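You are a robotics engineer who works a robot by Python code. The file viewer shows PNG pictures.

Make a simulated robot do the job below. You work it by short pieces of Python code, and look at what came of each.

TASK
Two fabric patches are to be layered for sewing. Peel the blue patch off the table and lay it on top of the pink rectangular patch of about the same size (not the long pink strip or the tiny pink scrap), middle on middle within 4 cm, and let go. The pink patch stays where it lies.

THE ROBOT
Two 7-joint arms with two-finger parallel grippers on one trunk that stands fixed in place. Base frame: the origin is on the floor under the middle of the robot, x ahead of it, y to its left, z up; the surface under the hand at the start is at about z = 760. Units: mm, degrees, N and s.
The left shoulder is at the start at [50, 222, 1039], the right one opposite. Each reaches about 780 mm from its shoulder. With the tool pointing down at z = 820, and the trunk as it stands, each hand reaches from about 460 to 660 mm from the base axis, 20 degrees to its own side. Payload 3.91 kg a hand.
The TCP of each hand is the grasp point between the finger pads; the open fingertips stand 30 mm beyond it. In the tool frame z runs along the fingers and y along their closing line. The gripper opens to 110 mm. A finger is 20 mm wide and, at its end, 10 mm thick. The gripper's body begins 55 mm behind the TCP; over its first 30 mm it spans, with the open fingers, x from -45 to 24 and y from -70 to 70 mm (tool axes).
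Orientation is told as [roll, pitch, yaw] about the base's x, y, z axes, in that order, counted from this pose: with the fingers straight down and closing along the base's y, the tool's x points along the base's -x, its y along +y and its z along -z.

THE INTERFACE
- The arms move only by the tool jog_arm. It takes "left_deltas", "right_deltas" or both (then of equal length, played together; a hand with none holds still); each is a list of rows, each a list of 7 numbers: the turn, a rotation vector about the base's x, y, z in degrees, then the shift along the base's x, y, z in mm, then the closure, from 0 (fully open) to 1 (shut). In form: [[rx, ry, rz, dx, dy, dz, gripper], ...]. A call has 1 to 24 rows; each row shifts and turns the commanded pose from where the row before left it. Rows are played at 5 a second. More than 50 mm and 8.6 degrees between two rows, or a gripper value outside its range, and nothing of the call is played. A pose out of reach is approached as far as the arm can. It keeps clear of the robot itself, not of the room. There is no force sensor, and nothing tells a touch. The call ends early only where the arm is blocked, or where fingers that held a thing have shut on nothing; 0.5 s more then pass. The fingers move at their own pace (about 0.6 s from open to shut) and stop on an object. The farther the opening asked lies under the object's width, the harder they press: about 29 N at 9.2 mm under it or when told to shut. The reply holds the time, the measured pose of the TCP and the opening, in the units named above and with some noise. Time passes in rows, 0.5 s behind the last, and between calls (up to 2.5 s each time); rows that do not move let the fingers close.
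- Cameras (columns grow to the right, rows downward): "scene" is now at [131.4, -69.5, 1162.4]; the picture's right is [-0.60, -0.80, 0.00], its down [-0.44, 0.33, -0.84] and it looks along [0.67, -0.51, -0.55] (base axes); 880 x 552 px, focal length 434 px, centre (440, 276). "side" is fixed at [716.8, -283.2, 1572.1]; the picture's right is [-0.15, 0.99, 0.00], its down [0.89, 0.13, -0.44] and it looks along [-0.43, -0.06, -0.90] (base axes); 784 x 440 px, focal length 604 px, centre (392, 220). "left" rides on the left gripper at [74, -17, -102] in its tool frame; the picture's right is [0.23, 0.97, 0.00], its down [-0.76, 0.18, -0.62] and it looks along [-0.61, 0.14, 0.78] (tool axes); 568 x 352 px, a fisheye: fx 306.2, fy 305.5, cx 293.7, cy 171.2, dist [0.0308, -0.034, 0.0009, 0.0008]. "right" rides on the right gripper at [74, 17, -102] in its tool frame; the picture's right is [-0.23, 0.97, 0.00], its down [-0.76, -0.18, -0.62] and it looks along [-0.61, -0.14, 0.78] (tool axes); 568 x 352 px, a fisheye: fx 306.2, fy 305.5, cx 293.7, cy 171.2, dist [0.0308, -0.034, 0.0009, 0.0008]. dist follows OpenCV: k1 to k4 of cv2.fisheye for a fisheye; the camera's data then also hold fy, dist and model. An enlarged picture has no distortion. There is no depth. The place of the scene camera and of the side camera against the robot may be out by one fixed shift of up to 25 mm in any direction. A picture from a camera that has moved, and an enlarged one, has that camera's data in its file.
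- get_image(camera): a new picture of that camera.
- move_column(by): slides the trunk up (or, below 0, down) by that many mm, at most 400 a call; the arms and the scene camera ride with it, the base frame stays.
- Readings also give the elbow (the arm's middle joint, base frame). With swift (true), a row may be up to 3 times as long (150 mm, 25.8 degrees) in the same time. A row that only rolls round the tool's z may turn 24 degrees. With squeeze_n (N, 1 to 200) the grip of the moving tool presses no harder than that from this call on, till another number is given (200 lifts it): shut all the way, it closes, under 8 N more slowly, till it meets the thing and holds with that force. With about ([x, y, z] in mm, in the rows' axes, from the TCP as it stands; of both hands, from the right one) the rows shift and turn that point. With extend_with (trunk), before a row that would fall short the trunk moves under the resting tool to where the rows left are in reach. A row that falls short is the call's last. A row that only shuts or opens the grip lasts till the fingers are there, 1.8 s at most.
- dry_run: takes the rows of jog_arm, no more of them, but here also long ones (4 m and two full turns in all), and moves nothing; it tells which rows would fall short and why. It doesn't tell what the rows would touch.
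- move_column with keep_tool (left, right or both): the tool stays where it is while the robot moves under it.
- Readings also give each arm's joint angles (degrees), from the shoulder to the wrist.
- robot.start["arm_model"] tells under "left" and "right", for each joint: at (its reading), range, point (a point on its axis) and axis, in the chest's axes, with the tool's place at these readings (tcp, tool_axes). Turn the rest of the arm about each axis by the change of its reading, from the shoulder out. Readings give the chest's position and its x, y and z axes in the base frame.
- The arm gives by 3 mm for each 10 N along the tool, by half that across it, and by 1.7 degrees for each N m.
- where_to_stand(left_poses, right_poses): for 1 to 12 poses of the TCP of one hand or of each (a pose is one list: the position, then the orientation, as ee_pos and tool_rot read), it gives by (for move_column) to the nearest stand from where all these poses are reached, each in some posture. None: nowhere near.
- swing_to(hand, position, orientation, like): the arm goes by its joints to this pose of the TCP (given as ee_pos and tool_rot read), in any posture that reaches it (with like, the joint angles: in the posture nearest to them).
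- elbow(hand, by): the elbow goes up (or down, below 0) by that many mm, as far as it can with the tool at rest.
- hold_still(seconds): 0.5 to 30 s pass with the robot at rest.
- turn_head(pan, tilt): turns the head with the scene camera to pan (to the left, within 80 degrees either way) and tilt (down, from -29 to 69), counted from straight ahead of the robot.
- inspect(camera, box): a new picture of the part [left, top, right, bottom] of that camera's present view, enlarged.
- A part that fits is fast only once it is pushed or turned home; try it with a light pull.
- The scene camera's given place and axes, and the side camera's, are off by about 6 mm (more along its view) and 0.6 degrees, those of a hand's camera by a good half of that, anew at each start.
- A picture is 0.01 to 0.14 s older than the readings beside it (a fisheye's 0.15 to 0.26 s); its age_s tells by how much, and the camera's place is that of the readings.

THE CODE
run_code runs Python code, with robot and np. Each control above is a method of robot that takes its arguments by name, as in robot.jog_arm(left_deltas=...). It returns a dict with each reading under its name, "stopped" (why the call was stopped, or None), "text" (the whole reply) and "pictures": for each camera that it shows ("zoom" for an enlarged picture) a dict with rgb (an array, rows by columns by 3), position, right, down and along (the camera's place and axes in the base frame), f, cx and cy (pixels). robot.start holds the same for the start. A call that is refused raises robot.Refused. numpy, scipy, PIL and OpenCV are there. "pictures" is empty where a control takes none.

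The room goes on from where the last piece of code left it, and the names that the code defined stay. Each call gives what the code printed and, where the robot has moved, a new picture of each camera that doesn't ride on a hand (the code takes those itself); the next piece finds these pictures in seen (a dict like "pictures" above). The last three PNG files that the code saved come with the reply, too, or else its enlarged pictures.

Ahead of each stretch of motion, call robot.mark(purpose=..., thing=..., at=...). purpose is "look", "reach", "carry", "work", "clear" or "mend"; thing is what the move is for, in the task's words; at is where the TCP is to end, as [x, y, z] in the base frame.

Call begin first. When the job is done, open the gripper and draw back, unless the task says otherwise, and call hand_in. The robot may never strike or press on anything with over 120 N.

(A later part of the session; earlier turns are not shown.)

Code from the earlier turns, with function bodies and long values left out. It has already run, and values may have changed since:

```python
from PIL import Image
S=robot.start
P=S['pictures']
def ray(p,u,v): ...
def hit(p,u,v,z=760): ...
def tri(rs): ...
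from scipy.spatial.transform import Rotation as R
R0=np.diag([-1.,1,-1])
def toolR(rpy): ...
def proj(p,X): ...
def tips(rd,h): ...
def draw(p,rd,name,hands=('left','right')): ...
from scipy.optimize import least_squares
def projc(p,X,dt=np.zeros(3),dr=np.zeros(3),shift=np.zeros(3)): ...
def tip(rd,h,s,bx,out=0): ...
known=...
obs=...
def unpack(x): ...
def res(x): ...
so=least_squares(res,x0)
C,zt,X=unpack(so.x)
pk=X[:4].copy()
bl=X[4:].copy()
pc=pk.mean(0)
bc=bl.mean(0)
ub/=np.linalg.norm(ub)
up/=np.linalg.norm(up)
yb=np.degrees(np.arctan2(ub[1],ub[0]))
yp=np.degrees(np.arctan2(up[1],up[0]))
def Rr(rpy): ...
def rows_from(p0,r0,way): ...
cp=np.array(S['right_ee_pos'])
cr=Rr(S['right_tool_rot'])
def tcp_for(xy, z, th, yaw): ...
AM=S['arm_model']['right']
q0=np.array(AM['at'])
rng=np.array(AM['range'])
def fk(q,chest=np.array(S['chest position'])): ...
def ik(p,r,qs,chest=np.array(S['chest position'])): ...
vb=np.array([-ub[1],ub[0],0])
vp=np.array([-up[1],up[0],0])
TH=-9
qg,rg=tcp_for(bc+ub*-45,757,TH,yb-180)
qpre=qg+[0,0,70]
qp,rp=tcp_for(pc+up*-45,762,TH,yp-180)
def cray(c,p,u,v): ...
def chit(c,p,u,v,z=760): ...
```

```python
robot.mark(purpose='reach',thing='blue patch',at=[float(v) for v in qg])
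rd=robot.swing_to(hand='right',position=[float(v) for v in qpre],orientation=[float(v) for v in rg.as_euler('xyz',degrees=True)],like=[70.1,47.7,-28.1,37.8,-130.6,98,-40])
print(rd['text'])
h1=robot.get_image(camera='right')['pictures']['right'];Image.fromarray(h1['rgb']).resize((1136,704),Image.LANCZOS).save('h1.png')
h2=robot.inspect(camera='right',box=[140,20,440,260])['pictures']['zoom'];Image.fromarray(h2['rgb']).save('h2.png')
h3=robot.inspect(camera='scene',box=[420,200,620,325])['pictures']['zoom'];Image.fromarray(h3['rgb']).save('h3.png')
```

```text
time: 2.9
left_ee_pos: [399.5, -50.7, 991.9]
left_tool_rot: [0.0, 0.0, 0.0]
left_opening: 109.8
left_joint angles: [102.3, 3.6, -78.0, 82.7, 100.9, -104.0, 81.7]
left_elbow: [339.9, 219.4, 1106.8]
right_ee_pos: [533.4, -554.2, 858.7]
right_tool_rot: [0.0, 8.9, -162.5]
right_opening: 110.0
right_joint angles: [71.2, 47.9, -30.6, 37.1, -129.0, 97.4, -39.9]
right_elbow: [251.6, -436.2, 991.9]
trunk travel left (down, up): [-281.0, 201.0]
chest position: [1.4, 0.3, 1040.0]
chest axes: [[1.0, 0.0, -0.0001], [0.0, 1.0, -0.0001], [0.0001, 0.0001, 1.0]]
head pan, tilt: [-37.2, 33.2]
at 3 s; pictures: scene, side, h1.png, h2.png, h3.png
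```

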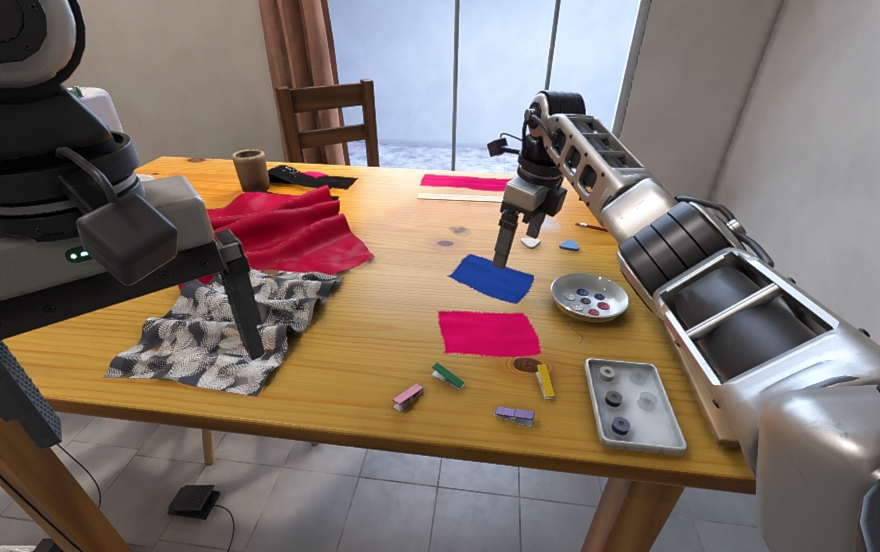

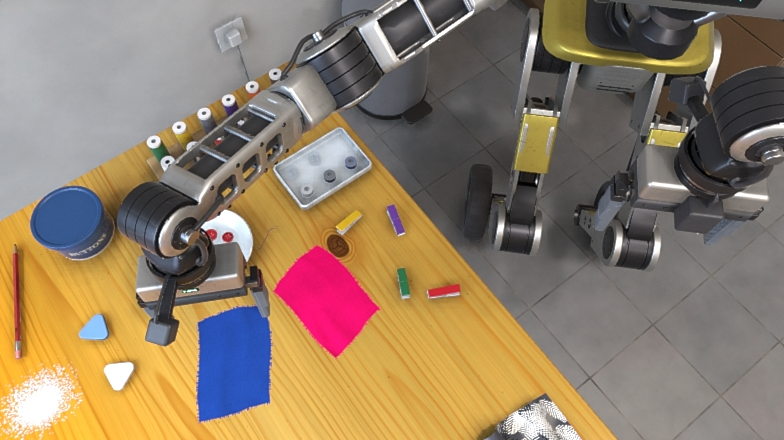

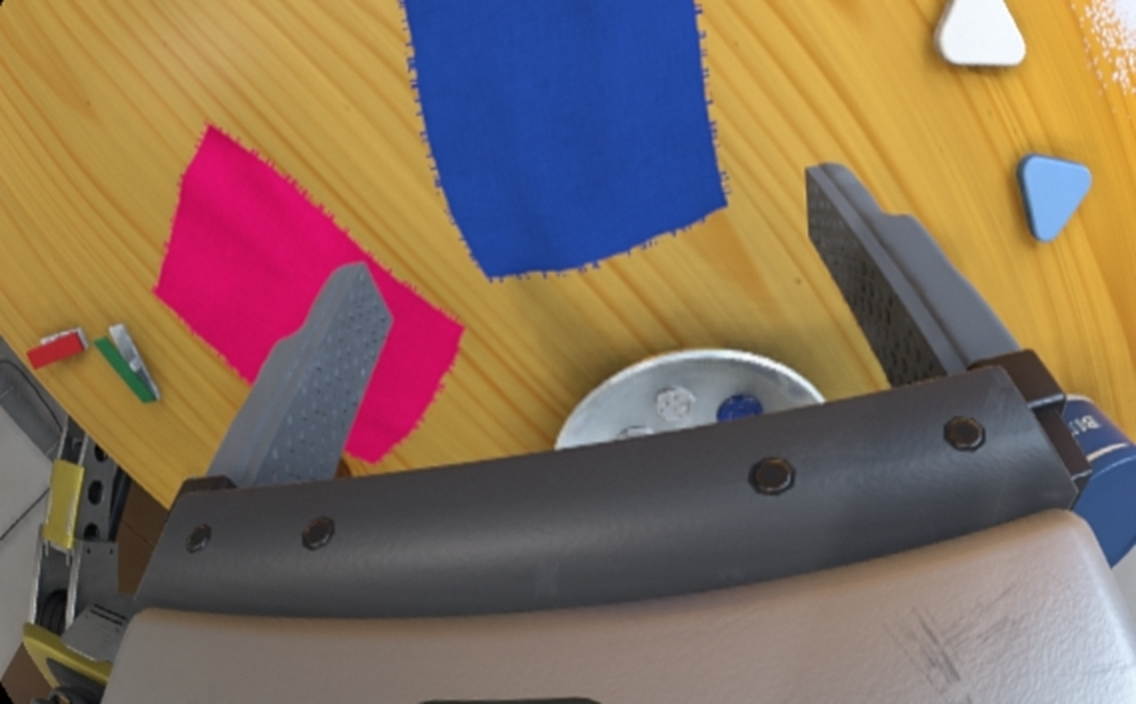

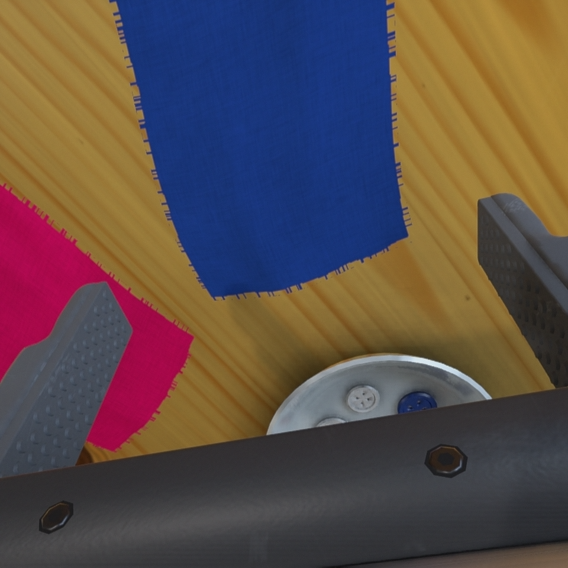

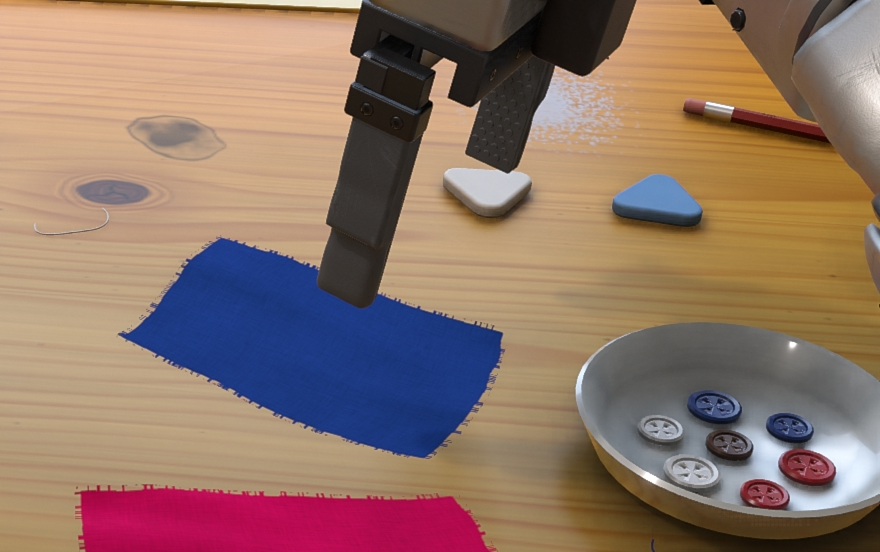

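```python
obs+=[('right',h2,4,(214,298),2),('right',h2,7,(408,236),2),('right',h2,3,(193,337),2),('right',h2,0,(114,451),2),
('right',h1,2,(104,62),1),('right',h1,1,(77,145.5),1),
('scene',h3,4,(429,457),3),('scene',h3,7,(503,333),3),('scene',h3,5,(123,335),3),('scene',h3,6,(221,238),3)]
known+=[('scene',h3,tip(rd,'right',1,-1),(466,155),3),('scene',h3,tip(rd,'right',1,1),(509,173),3)]
so=least_squares(res,so.x);C,zt,X=unpack(so.x)
print(so.cost,C,zt,X,sep='\n')
for c,p,i,uv,s in obs[-10:]: print(c,i,projc(p,X[i],*C[c])-uv)
for c,p,W,uv,s in known[-2:]: print(projc(p,W,*C[c])-uv)
```

```text
37.9127789409225
{'scene': (array([ -0.4,  -1.4, -12.9]), array([-0.2,  0.4,  0.2]), array([  2.3, -11.2,  14.4])), 'side': (array([-3. ,  3.1,  5.5]), array([-0.6, -0.2, -0.1]), array([  2.3, -11.2,  14.4])), 'right': (array([ 1. , -0.3,  5.8]), array([-0.2, -0.1,  0. ]), array([0., 0., 0.])), 'left': (array([1.9, 0. , 4.1]), array([ 0.1, -0.1,  0.3]), array([0., 0., 0.]))}
760.9589248553754
[[ 393.6 -460.4  760.1]
 [ 476.5 -354.   759.4]
 [ 553.5 -402.   761.6]
 [ 472.2 -506.8  761. ]
 [ 494.2 -517.   760.5]
 [ 624.  -476.9  762.4]
 [ 660.6 -561.1  760.7]
 [ 532.3 -599.5  762.1]]
right 4 [ 0.6 -0.4]
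right 7 [-0.1 -2.4]
right 3 [0.5 0.4]
right 0 [ 1.4 -0.2]
right 2 [-0.9 -0.3]
right 1 [-0.2  0.9]
scene 4 [-1.5  0.4]
scene 7 [-0.7  0.6]
scene 5 [-0.6  1.1]
scene 6 [-0.4  0. ]
[ 1.7 -3.5]
[ 4.2 -0.9]
at 3 s; pictures: none, as the robot has not moved
```

```python
pk=X[:4].copy();bl=X[4:].copy();pc=pk.mean(0);bc=bl.mean(0)
cp=qpre.copy();cr=rg
def go(way,**k):
    global cp,cr
    o=robot.jog_arm(right_deltas=rows_from(cp,cr,way),**k)
    cp=np.array(way[-1][0],float);cr=way[-1][1]
    print('cmd',cp,'got',o['right_ee_pos'],o['right_tool_rot'],o['right_opening'],o['right_joint angles'],o['stopped']);return o
def snap(cam,box,name):
    p=robot.inspect(camera=cam,box=box)['pictures']['zoom'];Image.fromarray(p['rgb']).save(name);return p
OU=-46
qg,_=tcp_for(bc+ub*OU,758,TH,yb-180)
G=1-40/110
robot.mark(purpose='reach',thing='blue patch',at=[float(v) for v in qg])
s0=cp.copy()
rd=go([(s0+(qg-s0)*t,rg,g) for t,g in [(.2,.3),(.5,G),(.75,G),(.89,G),(.96,G),(1,G)]])
snap('right',[140,20,440,260],'h2.png');snap('scene',[440,235,570,317],'h3.png');
```

```text
cmd [ 529.4 -553.7  789.2] got [529.0, -553.3, 792.3] [-0.2, 9.2, -162.5] 39.6 [63.0, 47.7, -30.0, 36.4, -126.0, 89.6, -40.6] None
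at 5 s; pictures: scene, side, h2.png, h3.png
```

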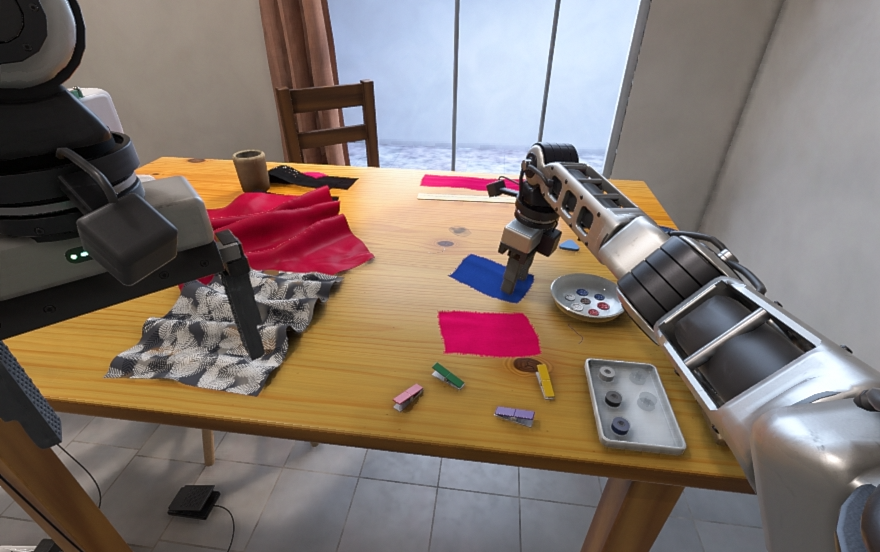

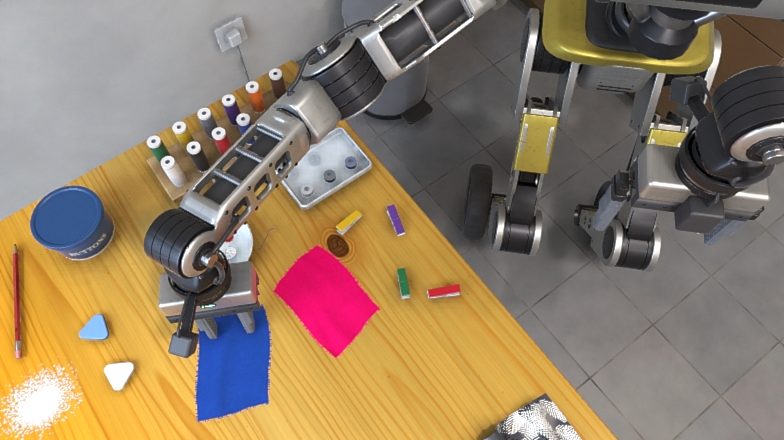

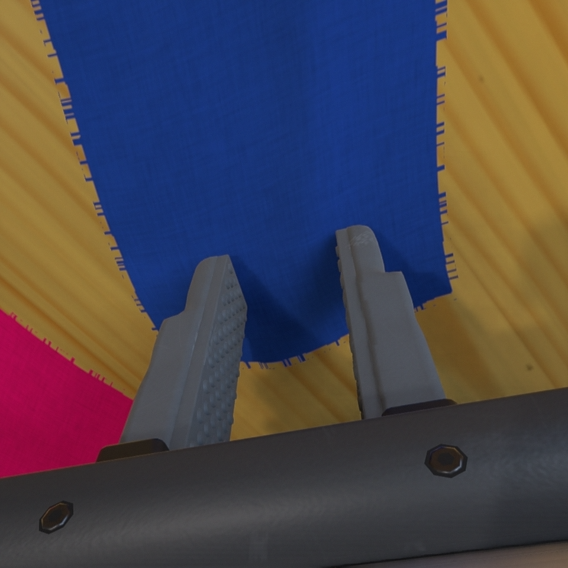

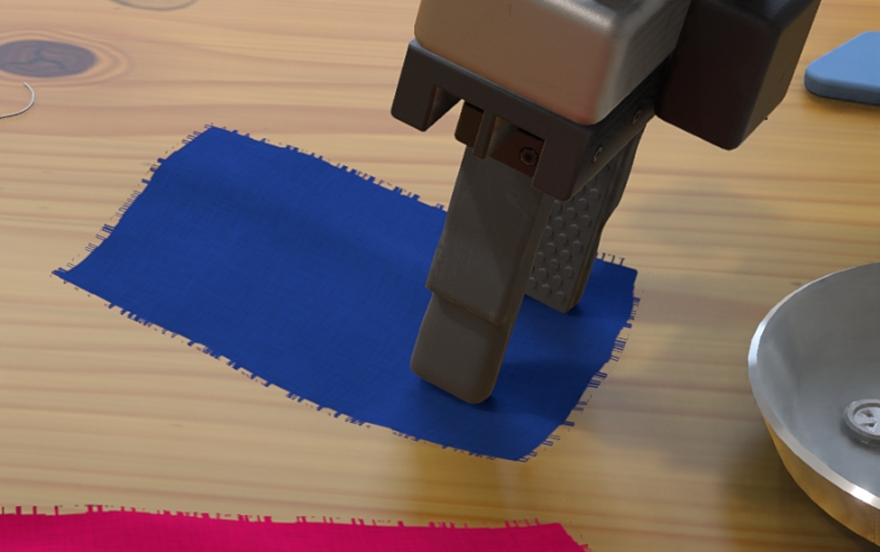

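```python
rd=go([(cp,cr,.8),(cp,cr,1)])
snap('right',[140,20,440,260],'h2.png');snap('scene',[440,235,570,317],'h3.png');snap('side',[170,290,300,430],'h4.png');
```

```text
cmd [ 529.4 -553.7  789.2] got [529.2, -553.6, 792.3] [-0.2, 9.2, -162.5] 3.2 [63.3, 47.5, -30.2, 35.9, -126.0, 89.6, -40.8] None
at 11 s; pictures: scene, side, h2.png, h3.png, h4.png
```

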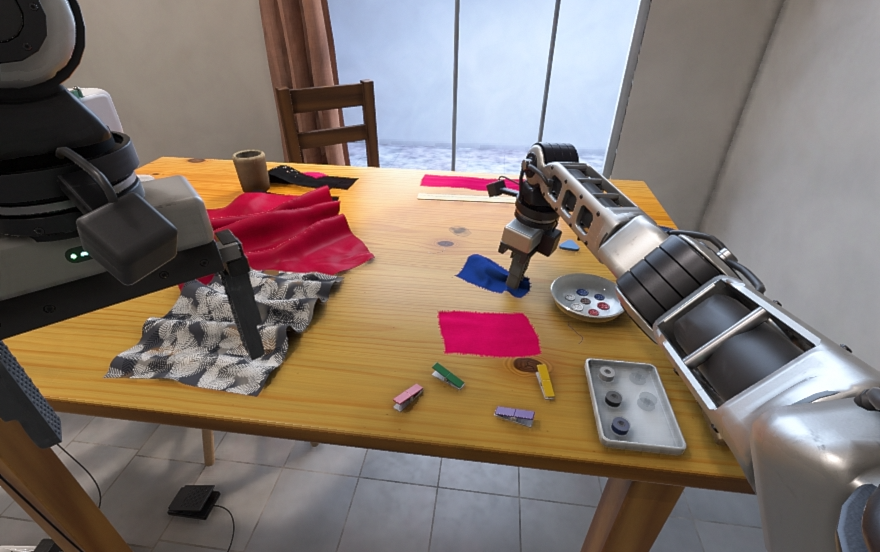

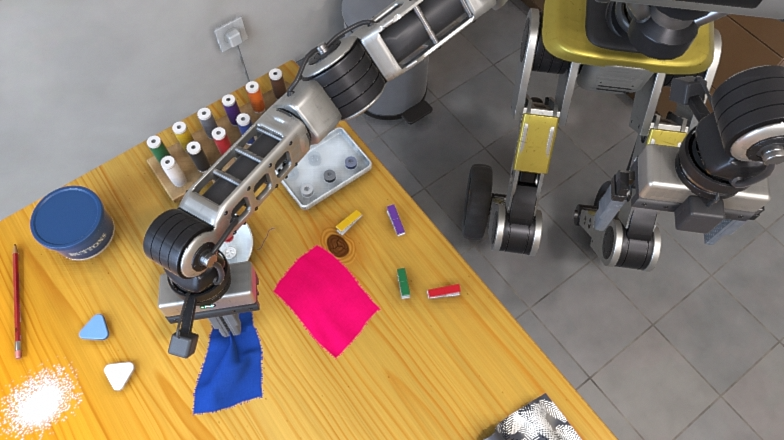

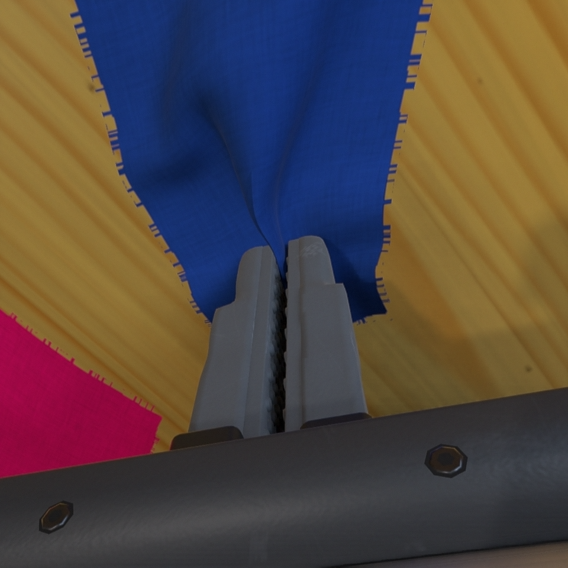

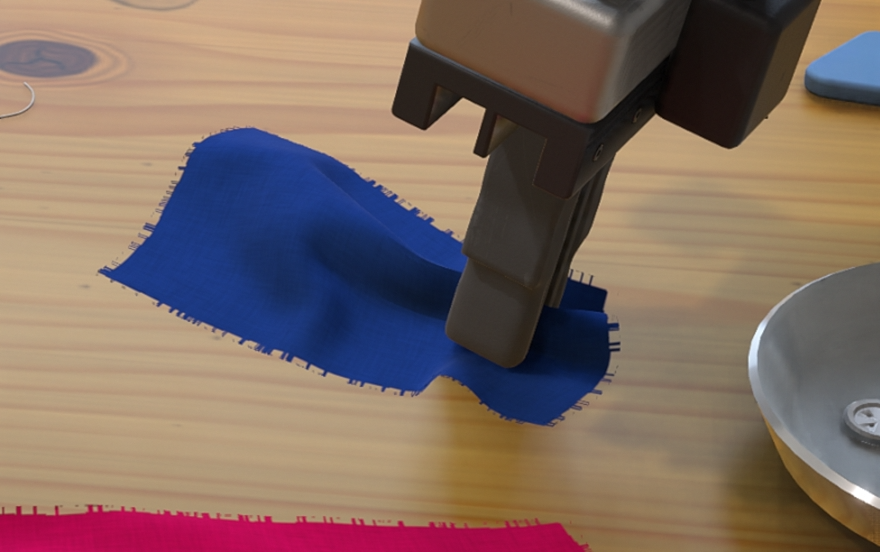

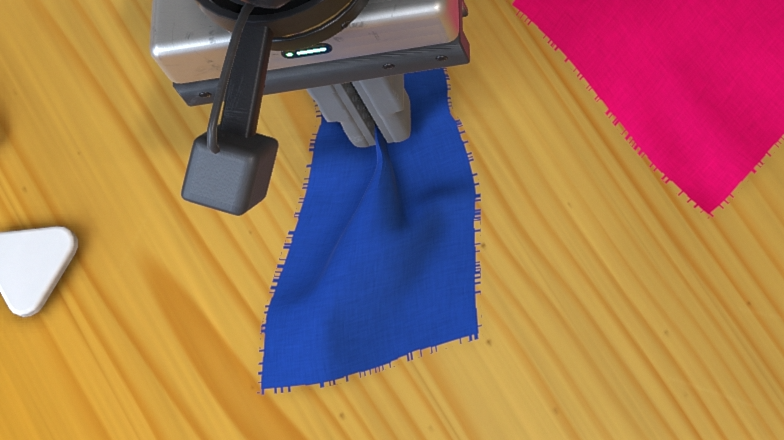

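```python
s0=cp.copy()
way=[(s0+np.array(d),Rr([0,-TH,yb-180+a]),1) for d,a in [((0,0,8),0),((1,0,22),0),((2,1,42),0),((3,3,65),0),((3,6,88),1),((2,11,108),3),((0,18,123),6),((-2,26,132),9)]]
print(robot.dry_run(right_deltas=rows_from(cp,cr,way))['text'])
robot.mark(purpose='carry',thing='blue patch',at=[float(v) for v in way[-1][0]])
rd=go(way)
h1=robot.get_image(camera='right')['pictures']['right'];Image.fromarray(h1['rgb']).resize((1136,704),Image.LANCZOS).save('h1.png')
h3=snap('scene',[420,180,620,305],'h3.png');h4=snap('side',[170,290,300,430],'h4.png');
```

```text
every row is in reach
cmd [ 527.4 -527.7  921.2] got [526.9, -527.7, 921.8] [0.0, 9.0, -153.8] 2.7 [75.8, 49.1, -31.3, 44.9, -126.9, 107.1, -42.7] None
at 14 s; pictures: scene, side, h1.png, h3.png, h4.png
```

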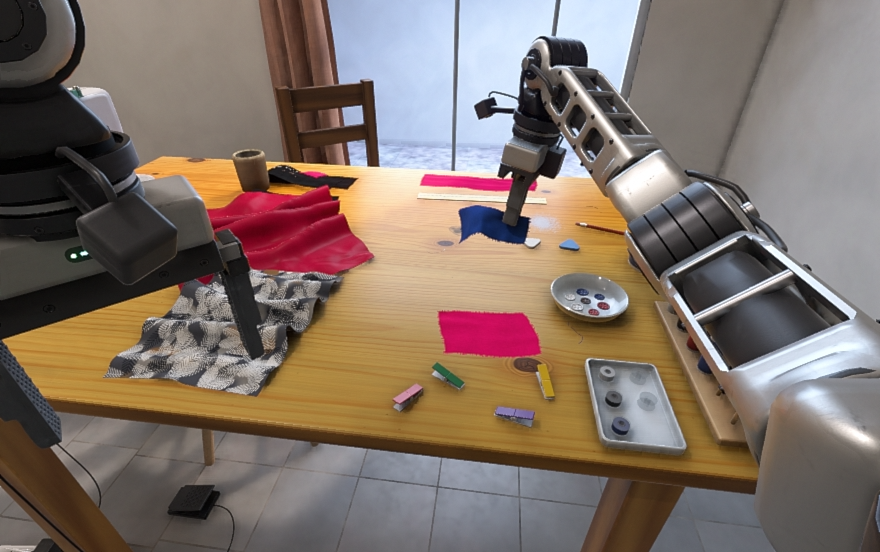

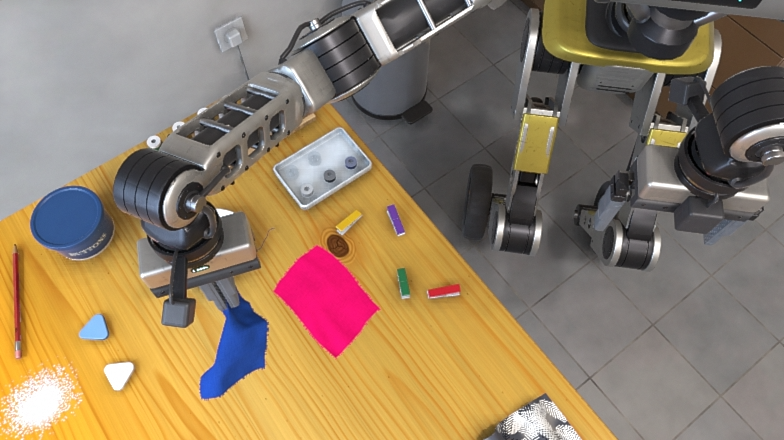

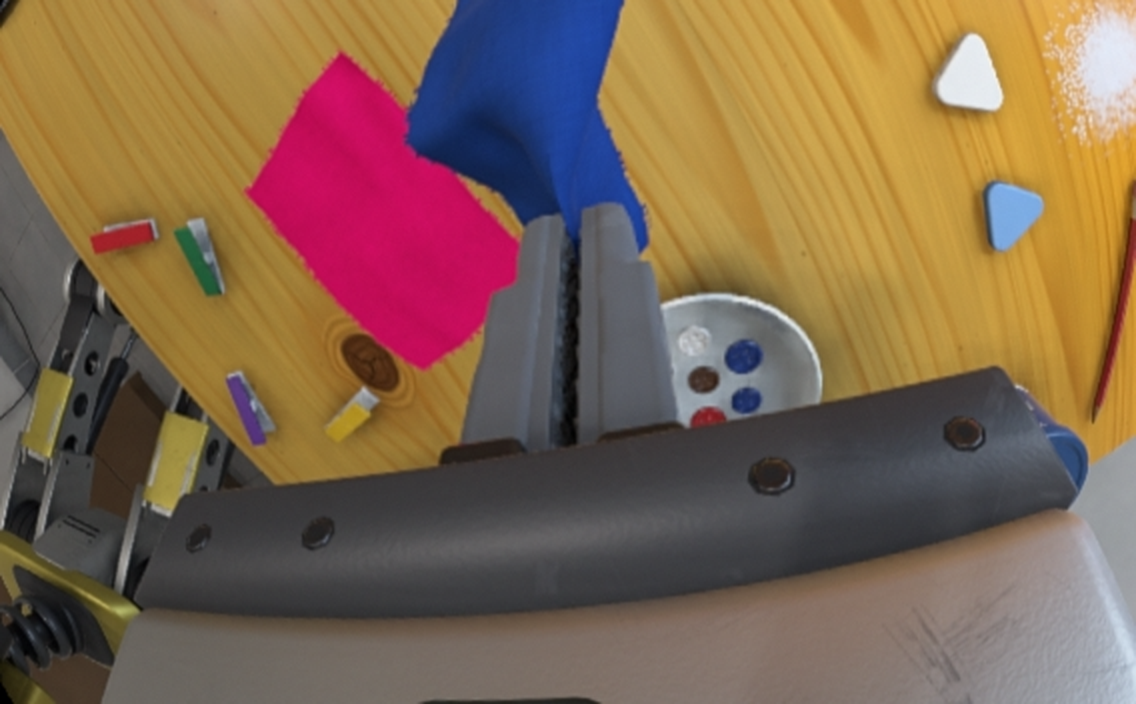

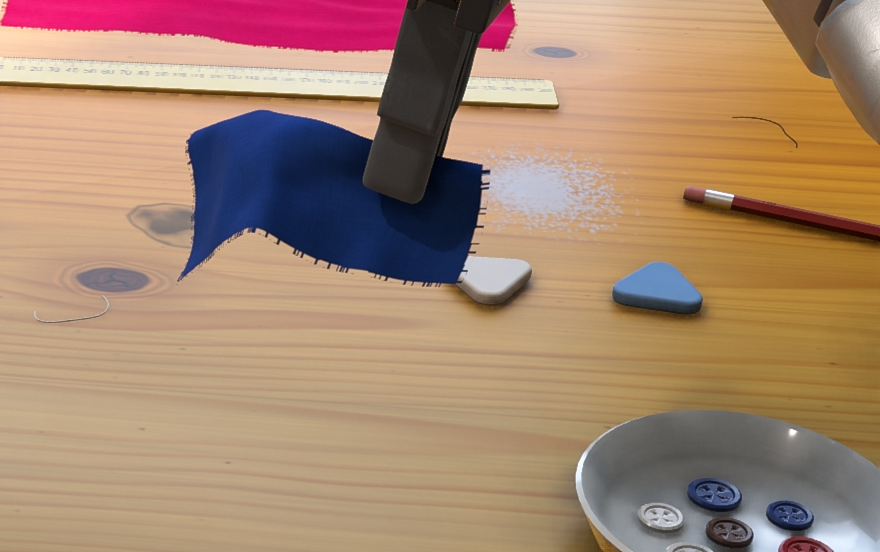

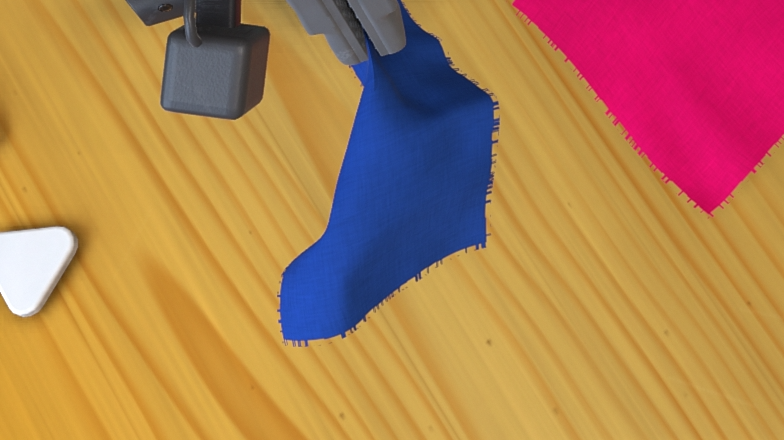

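```python
k1=snap('right',[190,0,370,170],'k1.png');k2=snap('scene',[450,195,545,255],'k2.png');k3=snap('side',[185,275,285,405],'k3.png')
Mh=toolR(rd['right_tool_rot']);th_=np.array(rd['right_ee_pos']);tp=th_+Mh[:,2]*30
ya=np.radians(rd['right_tool_rot'][2]+180);U=np.array([[np.cos(ya),np.sin(ya),0],[-np.sin(ya),np.cos(ya),0],[0,0,1]])
x,e=tri([cray('scene',h3,181,278),cray('side',h4,486,246)]);print(U@(x-tp),e)
x,e=tri([cray('scene',h3,250,229),cray('side',h4,494,102)]);print(U@(x-tp),e)
for z in (-40,-35,-30,-25,-20): print(z,U@(chit('scene',h3,457,283,tp[2]+z)-tp),U@(chit('side',h4,285,342,tp[2]+z)-tp))
```

```text
[ 77.6  17.  -50. ] [np.float64(2.3), np.float64(2.3)]
[39.6 39.2 -9.4] [np.float64(1.3), np.float64(1.3)]
-40 [-20.6  -8.6 -40. ] [ 94.3 -59.3 -40. ]
-35 [-22.7   0.3 -35. ] [ 95.5 -58.1 -35. ]
-30 [-24.9   9.2 -30. ] [ 96.7 -56.8 -30. ]
-25 [-27.   18.1 -25. ] [ 97.9 -55.6 -25. ]
-20 [-29.2  27.  -20. ] [ 99.1 -54.3 -20. ]
at 14 s; pictures: k1.png, k2.png, k3.png
```

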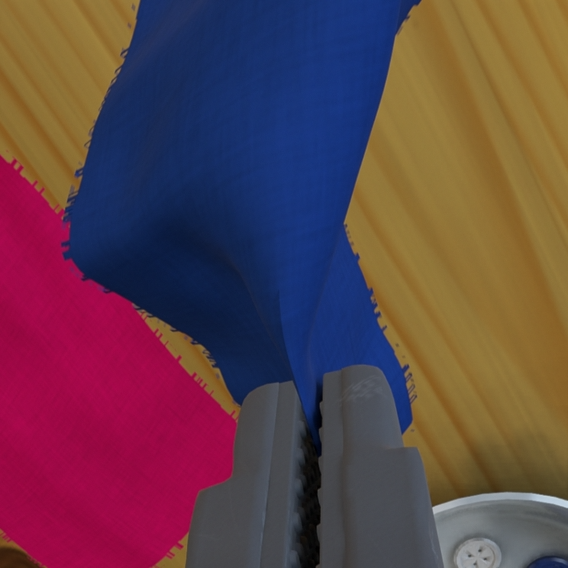

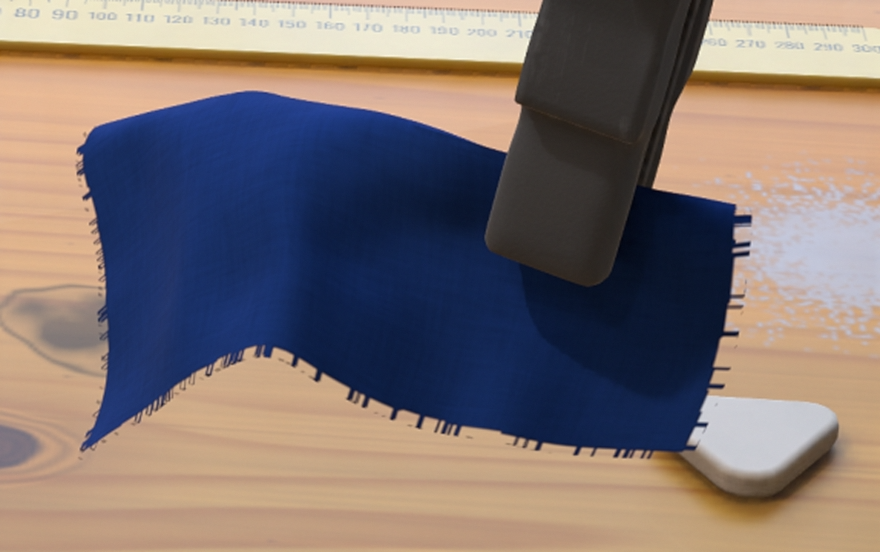

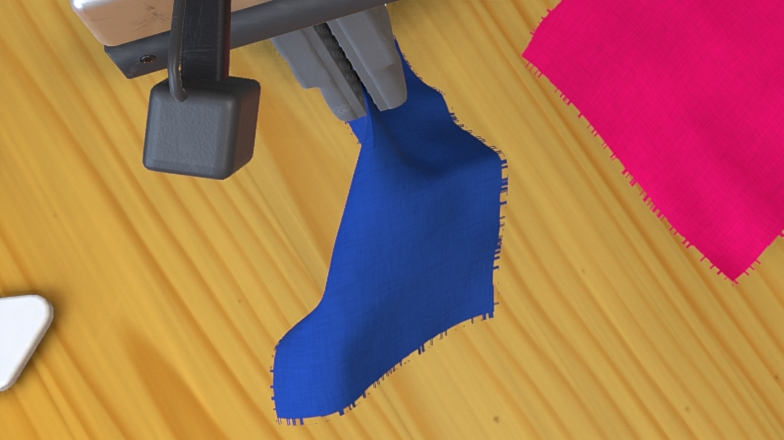

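```python
for z in (-35,-30,-25,-20,-15): print(z,U@(chit('right',k1,411,428,tp[2]+z)-tp),U@(chit('right',k1,347,228,tp[2]+z)-tp))
from scipy.interpolate import PchipInterpolator
up=(pk[1]+pk[2]-pk[0]-pk[3]);up[2]=0;up/=np.linalg.norm(up);vp=np.array([-up[1],up[0],0]);yp=np.degrees(np.arctan2(up[1],up[0]))
qp,rp=tcp_for(pc+up*OU,762,TH,yp-180)
def at(u,v,z): return qp+up*u+vp*v+np.array([0,0,z])
keys=np.array([cp,(cp+at(40,20,75))/2+[4,0,8],at(42,18,76),at(35,21,53),at(21,12,33)])
kt=[0,4,8,10,13]
sp=PchipInterpolator(kt,keys);y0=yb-180+9
way=[]
for t in range(1,14):
    s=min(t/8,1);s=s*s*(3-2*s)
    way.append((sp(t-(.4 if t==1 else 0)),Rr([0,-TH,y0+(yp-180-y0)*s]),1))
print(np.array(rows_from(cp,cr,way)))
dr=robot.dry_run(right_deltas=rows_from(cp,cr,way+[(qp,rp,1)]))['text'];print(dr)
if dr.startswith('every'):
    robot.mark(purpose='carry',thing='blue patch',at=[float(v) for v in qp])
    rd=go(way)
    k1=snap('right',[170,0,390,200],'k1.png');k2=snap('scene',[410,265,570,365],'k2.png');k3=snap('side',[260,235,400,375],'k3.png')
```

```text
-35 [-18.1 -13.  -35. ] [ 25.1  -8.2 -35. ]
-30 [-16.1 -13.2 -30. ] [ 25.8  -8.5 -30. ]
-25 [-14.2 -13.3 -25. ] [ 26.5  -8.8 -25. ]
-20 [-12.3 -13.4 -20. ] [ 27.2  -9.  -20. ]
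-15 [-10.3 -13.5 -15. ] [ 27.9  -9.3 -15. ]
[[  0.   -0.    1.1  -4.8   7.5  -1.9   1. ]
 [ -0.    0.    2.9 -11.6  17.6  -5.8   1. ]
 [  0.    0.    4.1  -8.6  12.6  -5.1   1. ]
 [  0.    0.    4.7  -8.9  12.6  -5.7   1. ]
 [ -0.    0.    4.7 -10.3  15.   -6.7   1. ]
 [  0.   -0.    4.1 -11.4  16.7  -8.1   1. ]
 [  0.    0.    2.9 -10.3  13.5  -9.    1. ]
 [ -0.    0.    1.1  -7.1   5.6  -9.7   1. ]
 [  0.    0.    0.   -4.3  -1.2 -11.8   1. ]
 [  0.    0.    0.   -2.4  -2.5 -11.2   1. ]
 [  0.    0.    0.   -0.8  -3.8  -8.2   1. ]
 [  0.    0.    0.   -0.5  -5.7  -6.9   1. ]
 [  0.    0.    0.   -0.2  -7.1  -4.9   1. ]]
every row is in reach
cmd [ 446.2 -446.8  826.2] got [444.7, -447.6, 826.2] [0.1, 8.8, -128.0] 2.7 [45.1, 69.4, -35.8, 87.0, -99.2, 93.4, -42.1] None
at 17 s; pictures: scene, side, k1.png, k2.png, k3.png
```

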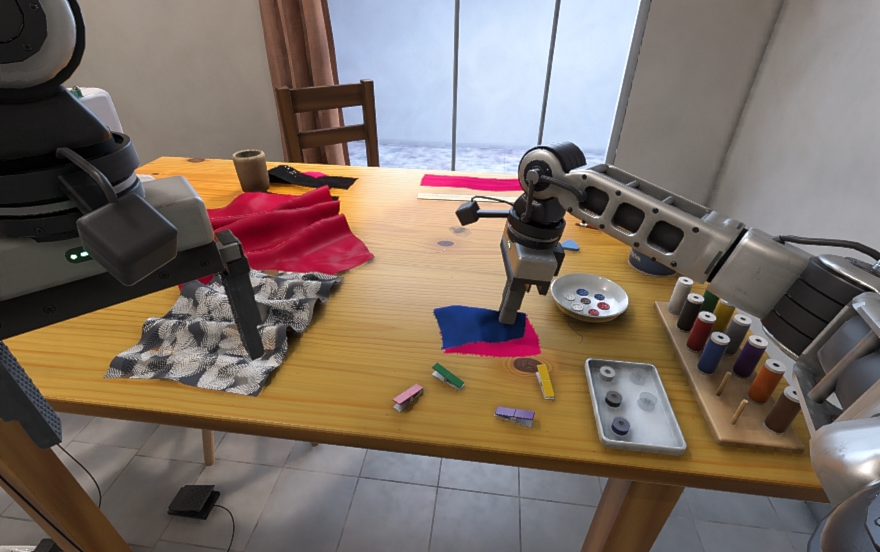

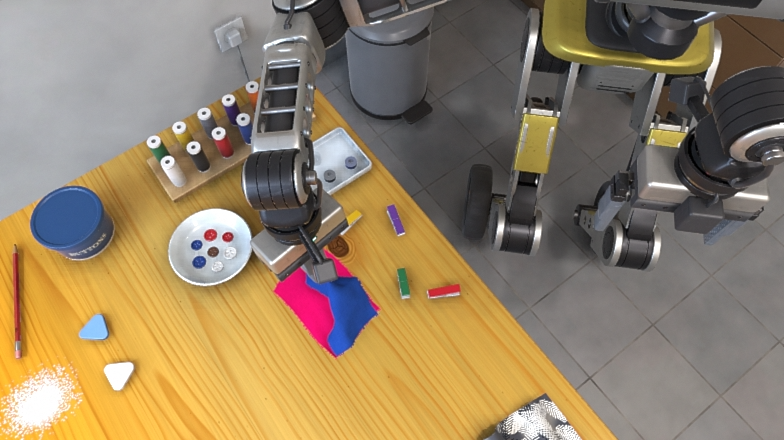

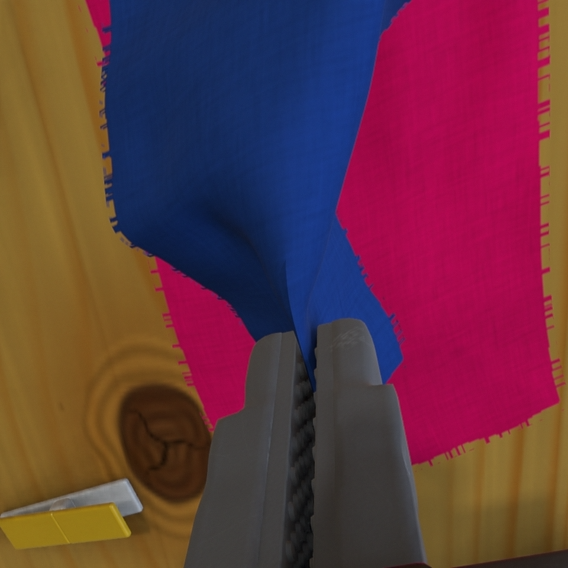

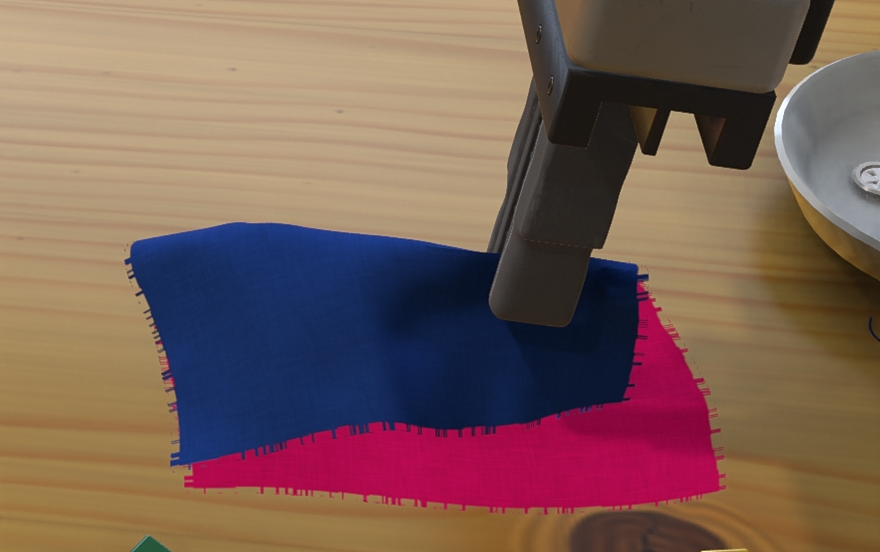

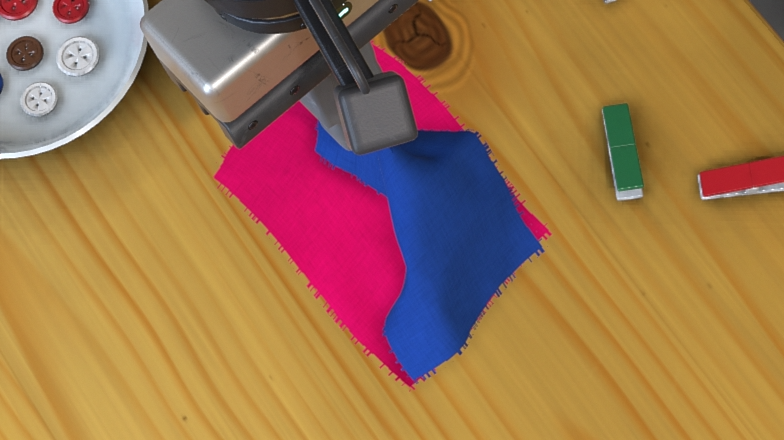

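```python
rd=go([(at(17,13,28),rp,1),(at(12,14,22),rp,1),(at(8,14,16),rp,1),(at(5,13,11),rp,1)])
k1=snap('right',[170,0,390,200],'k1.png');k2=snap('scene',[410,265,570,365],'k2.png');k3=snap('side',[260,235,400,375],'k3.png')
```

```text
cmd [ 435.6 -458.9  804.2] got [434.8, -459.5, 805.5] [0.0, 8.7, -128.0] 2.7 [40.7, 71.6, -35.9, 86.8, -98.1, 88.9, -44.1] None
at 18 s; pictures: scene, side, k1.png, k2.png, k3.png
```

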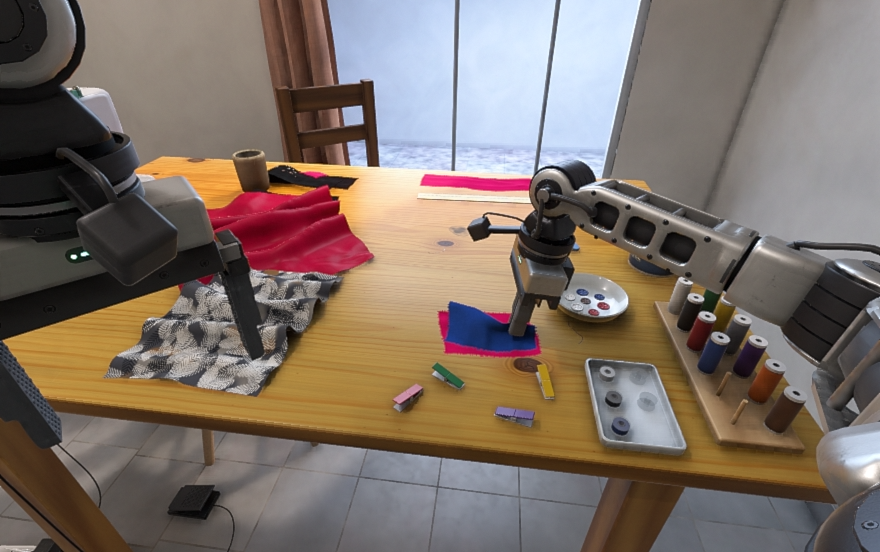

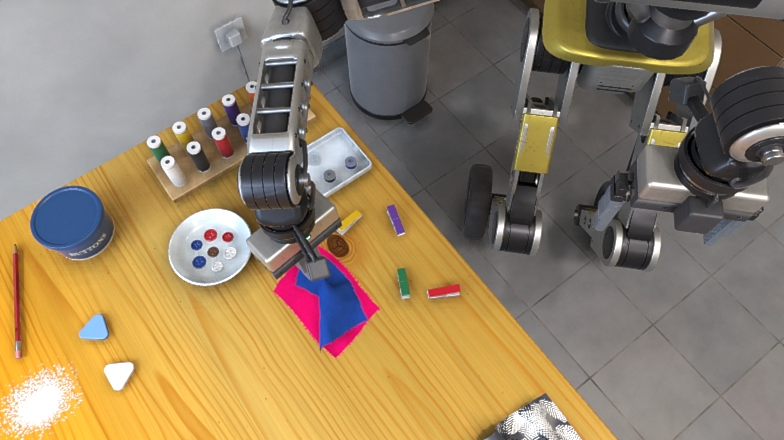

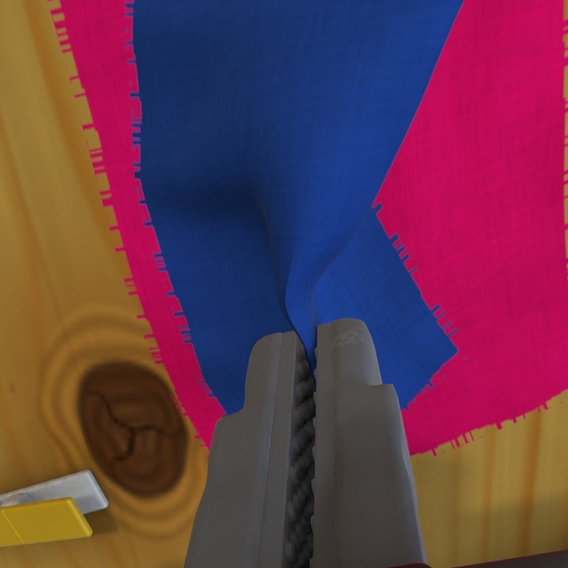

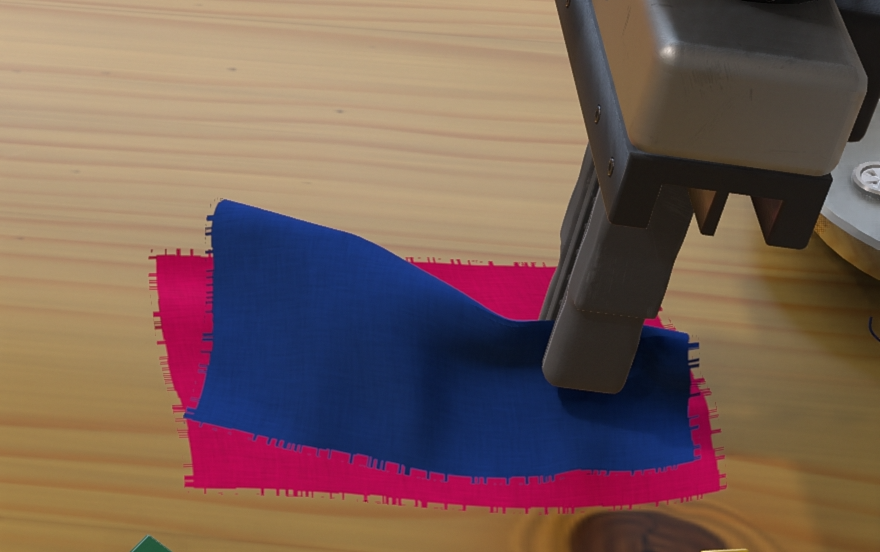

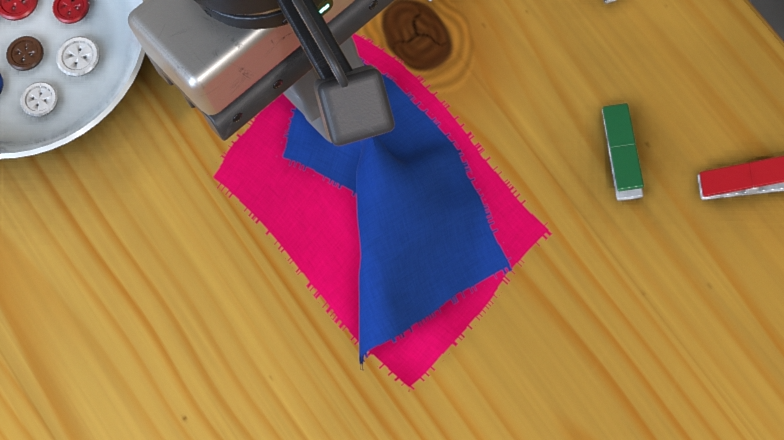

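```python
qe=at(1,7,-1.2)
robot.mark(purpose='carry',thing='blue patch',at=[float(v) for v in qe])
rd=go([(at(2,9,6),rp,1),(at(1,7,2),rp,1),(qe,rp,1),(qe,rp,1),(qe,rp,.87),(qe,rp,.75),(qe,rp,G)])
print(rd['text'])
k1=snap('right',[170,0,390,200],'k1.png');k2=snap('scene',[410,265,570,365],'k2.png');k3=snap('side',[260,235,400,375],'k3.png')
```

```text
cmd [ 437.9 -465.7  792. ] got [438.2, -465.0, 792.0] [-0.1, 8.9, -128.1] 40.3 [40.1, 70.9, -36.3, 84.5, -98.5, 87.7, -45.9] None
time: 20.0
left_ee_pos: [399.1, -50.6, 992.1]
left_tool_rot: [0.0, 0.0, 0.0]
left_opening: 109.8
left_joint angles: [102.3, 3.6, -78.0, 82.7, 100.9, -104.0, 81.7]
left_elbow: [340.4, 219.3, 1107.4]
right_ee_pos: [438.2, -465.0, 792.0]
right_tool_rot: [-0.1, 8.9, -128.1]
right_opening: 40.3
right_joint angles: [40.1, 70.9, -36.3, 84.5, -98.5, 87.7, -45.9]
right_elbow: [130.6, -499.4, 969.7]
right joints allow a turn about the tool's z of: [220.0, -120.0]
trunk travel left (down, up): [-281.0, 201.0]
chest position: [1.1, 0.5, 1040.2]
chest axes: [[1.0, 0.0, 0.0003], [0.0, 1.0, -0.0004], [-0.0003, 0.0004, 1.0]]
head pan, tilt: [-37.2, 33.2]
at 20 s; pictures: scene, side, k1.png, k2.png, k3.png
```

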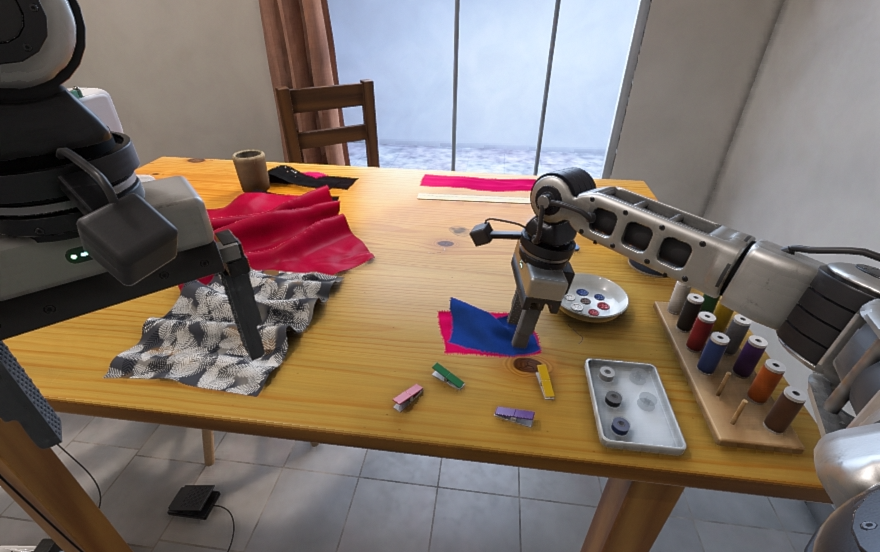

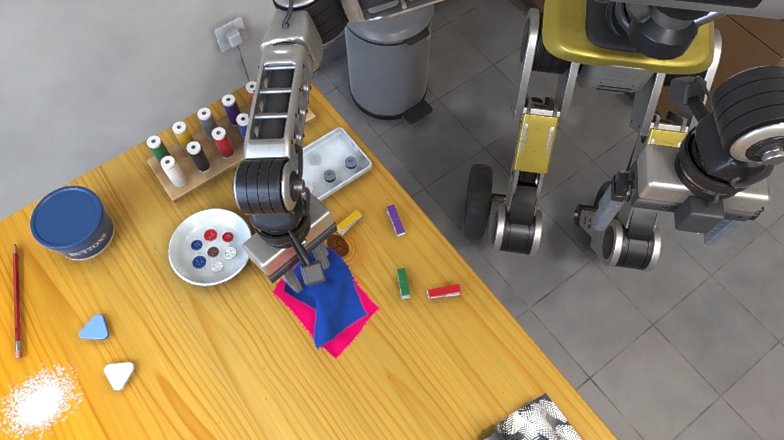

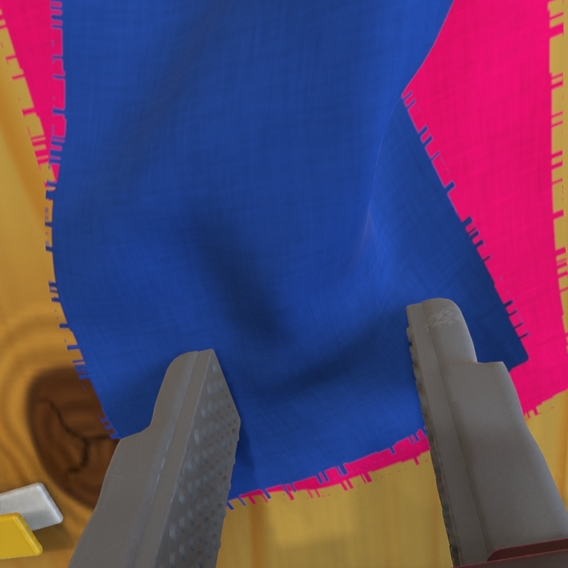

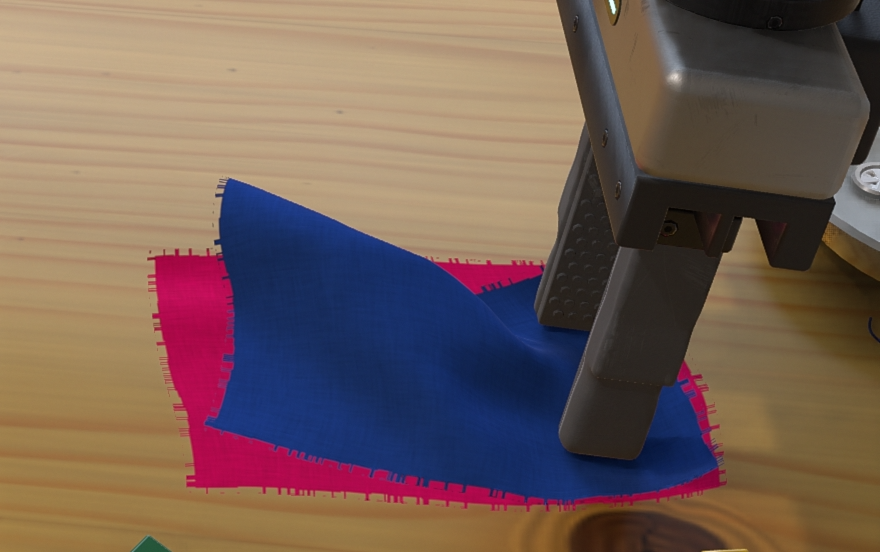

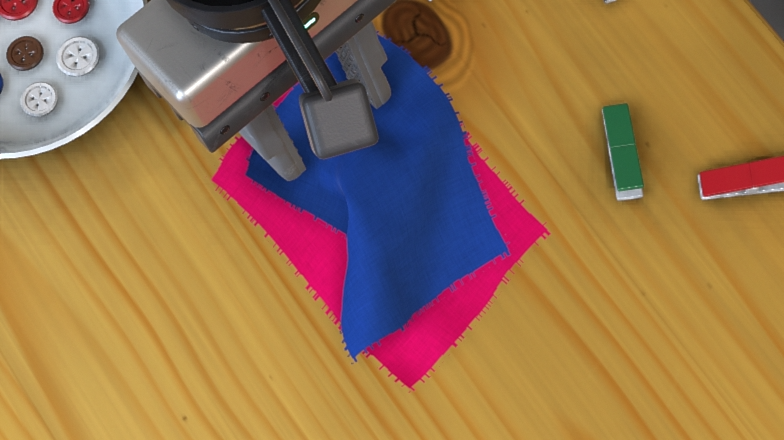

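```python
robot.mark(purpose='clear',thing='blue patch',at=[float(v) for v in at(-10,7,65)])
rd=go([(at(1,7,5),rp,G),(at(-1,7,18),rp,G),(at(-4,7,36),rp,G),(at(-8,7,54),rp,G),(at(-10,7,65),rp,G)])
k1=snap('right',[170,0,390,200],'k1.png');k2=snap('scene',[410,265,570,365],'k2.png');k3=snap('side',[260,235,400,375],'k3.png')
```

```text
cmd [ 431.2 -474.4  858.2] got [432.1, -473.2, 857.0] [-0.2, 8.9, -128.1] 40.2 [46.7, 73.4, -33.9, 85.9, -96.0, 96.8, -45.5] None
at 22 s; pictures: scene, side, k1.png, k2.png, k3.png
```

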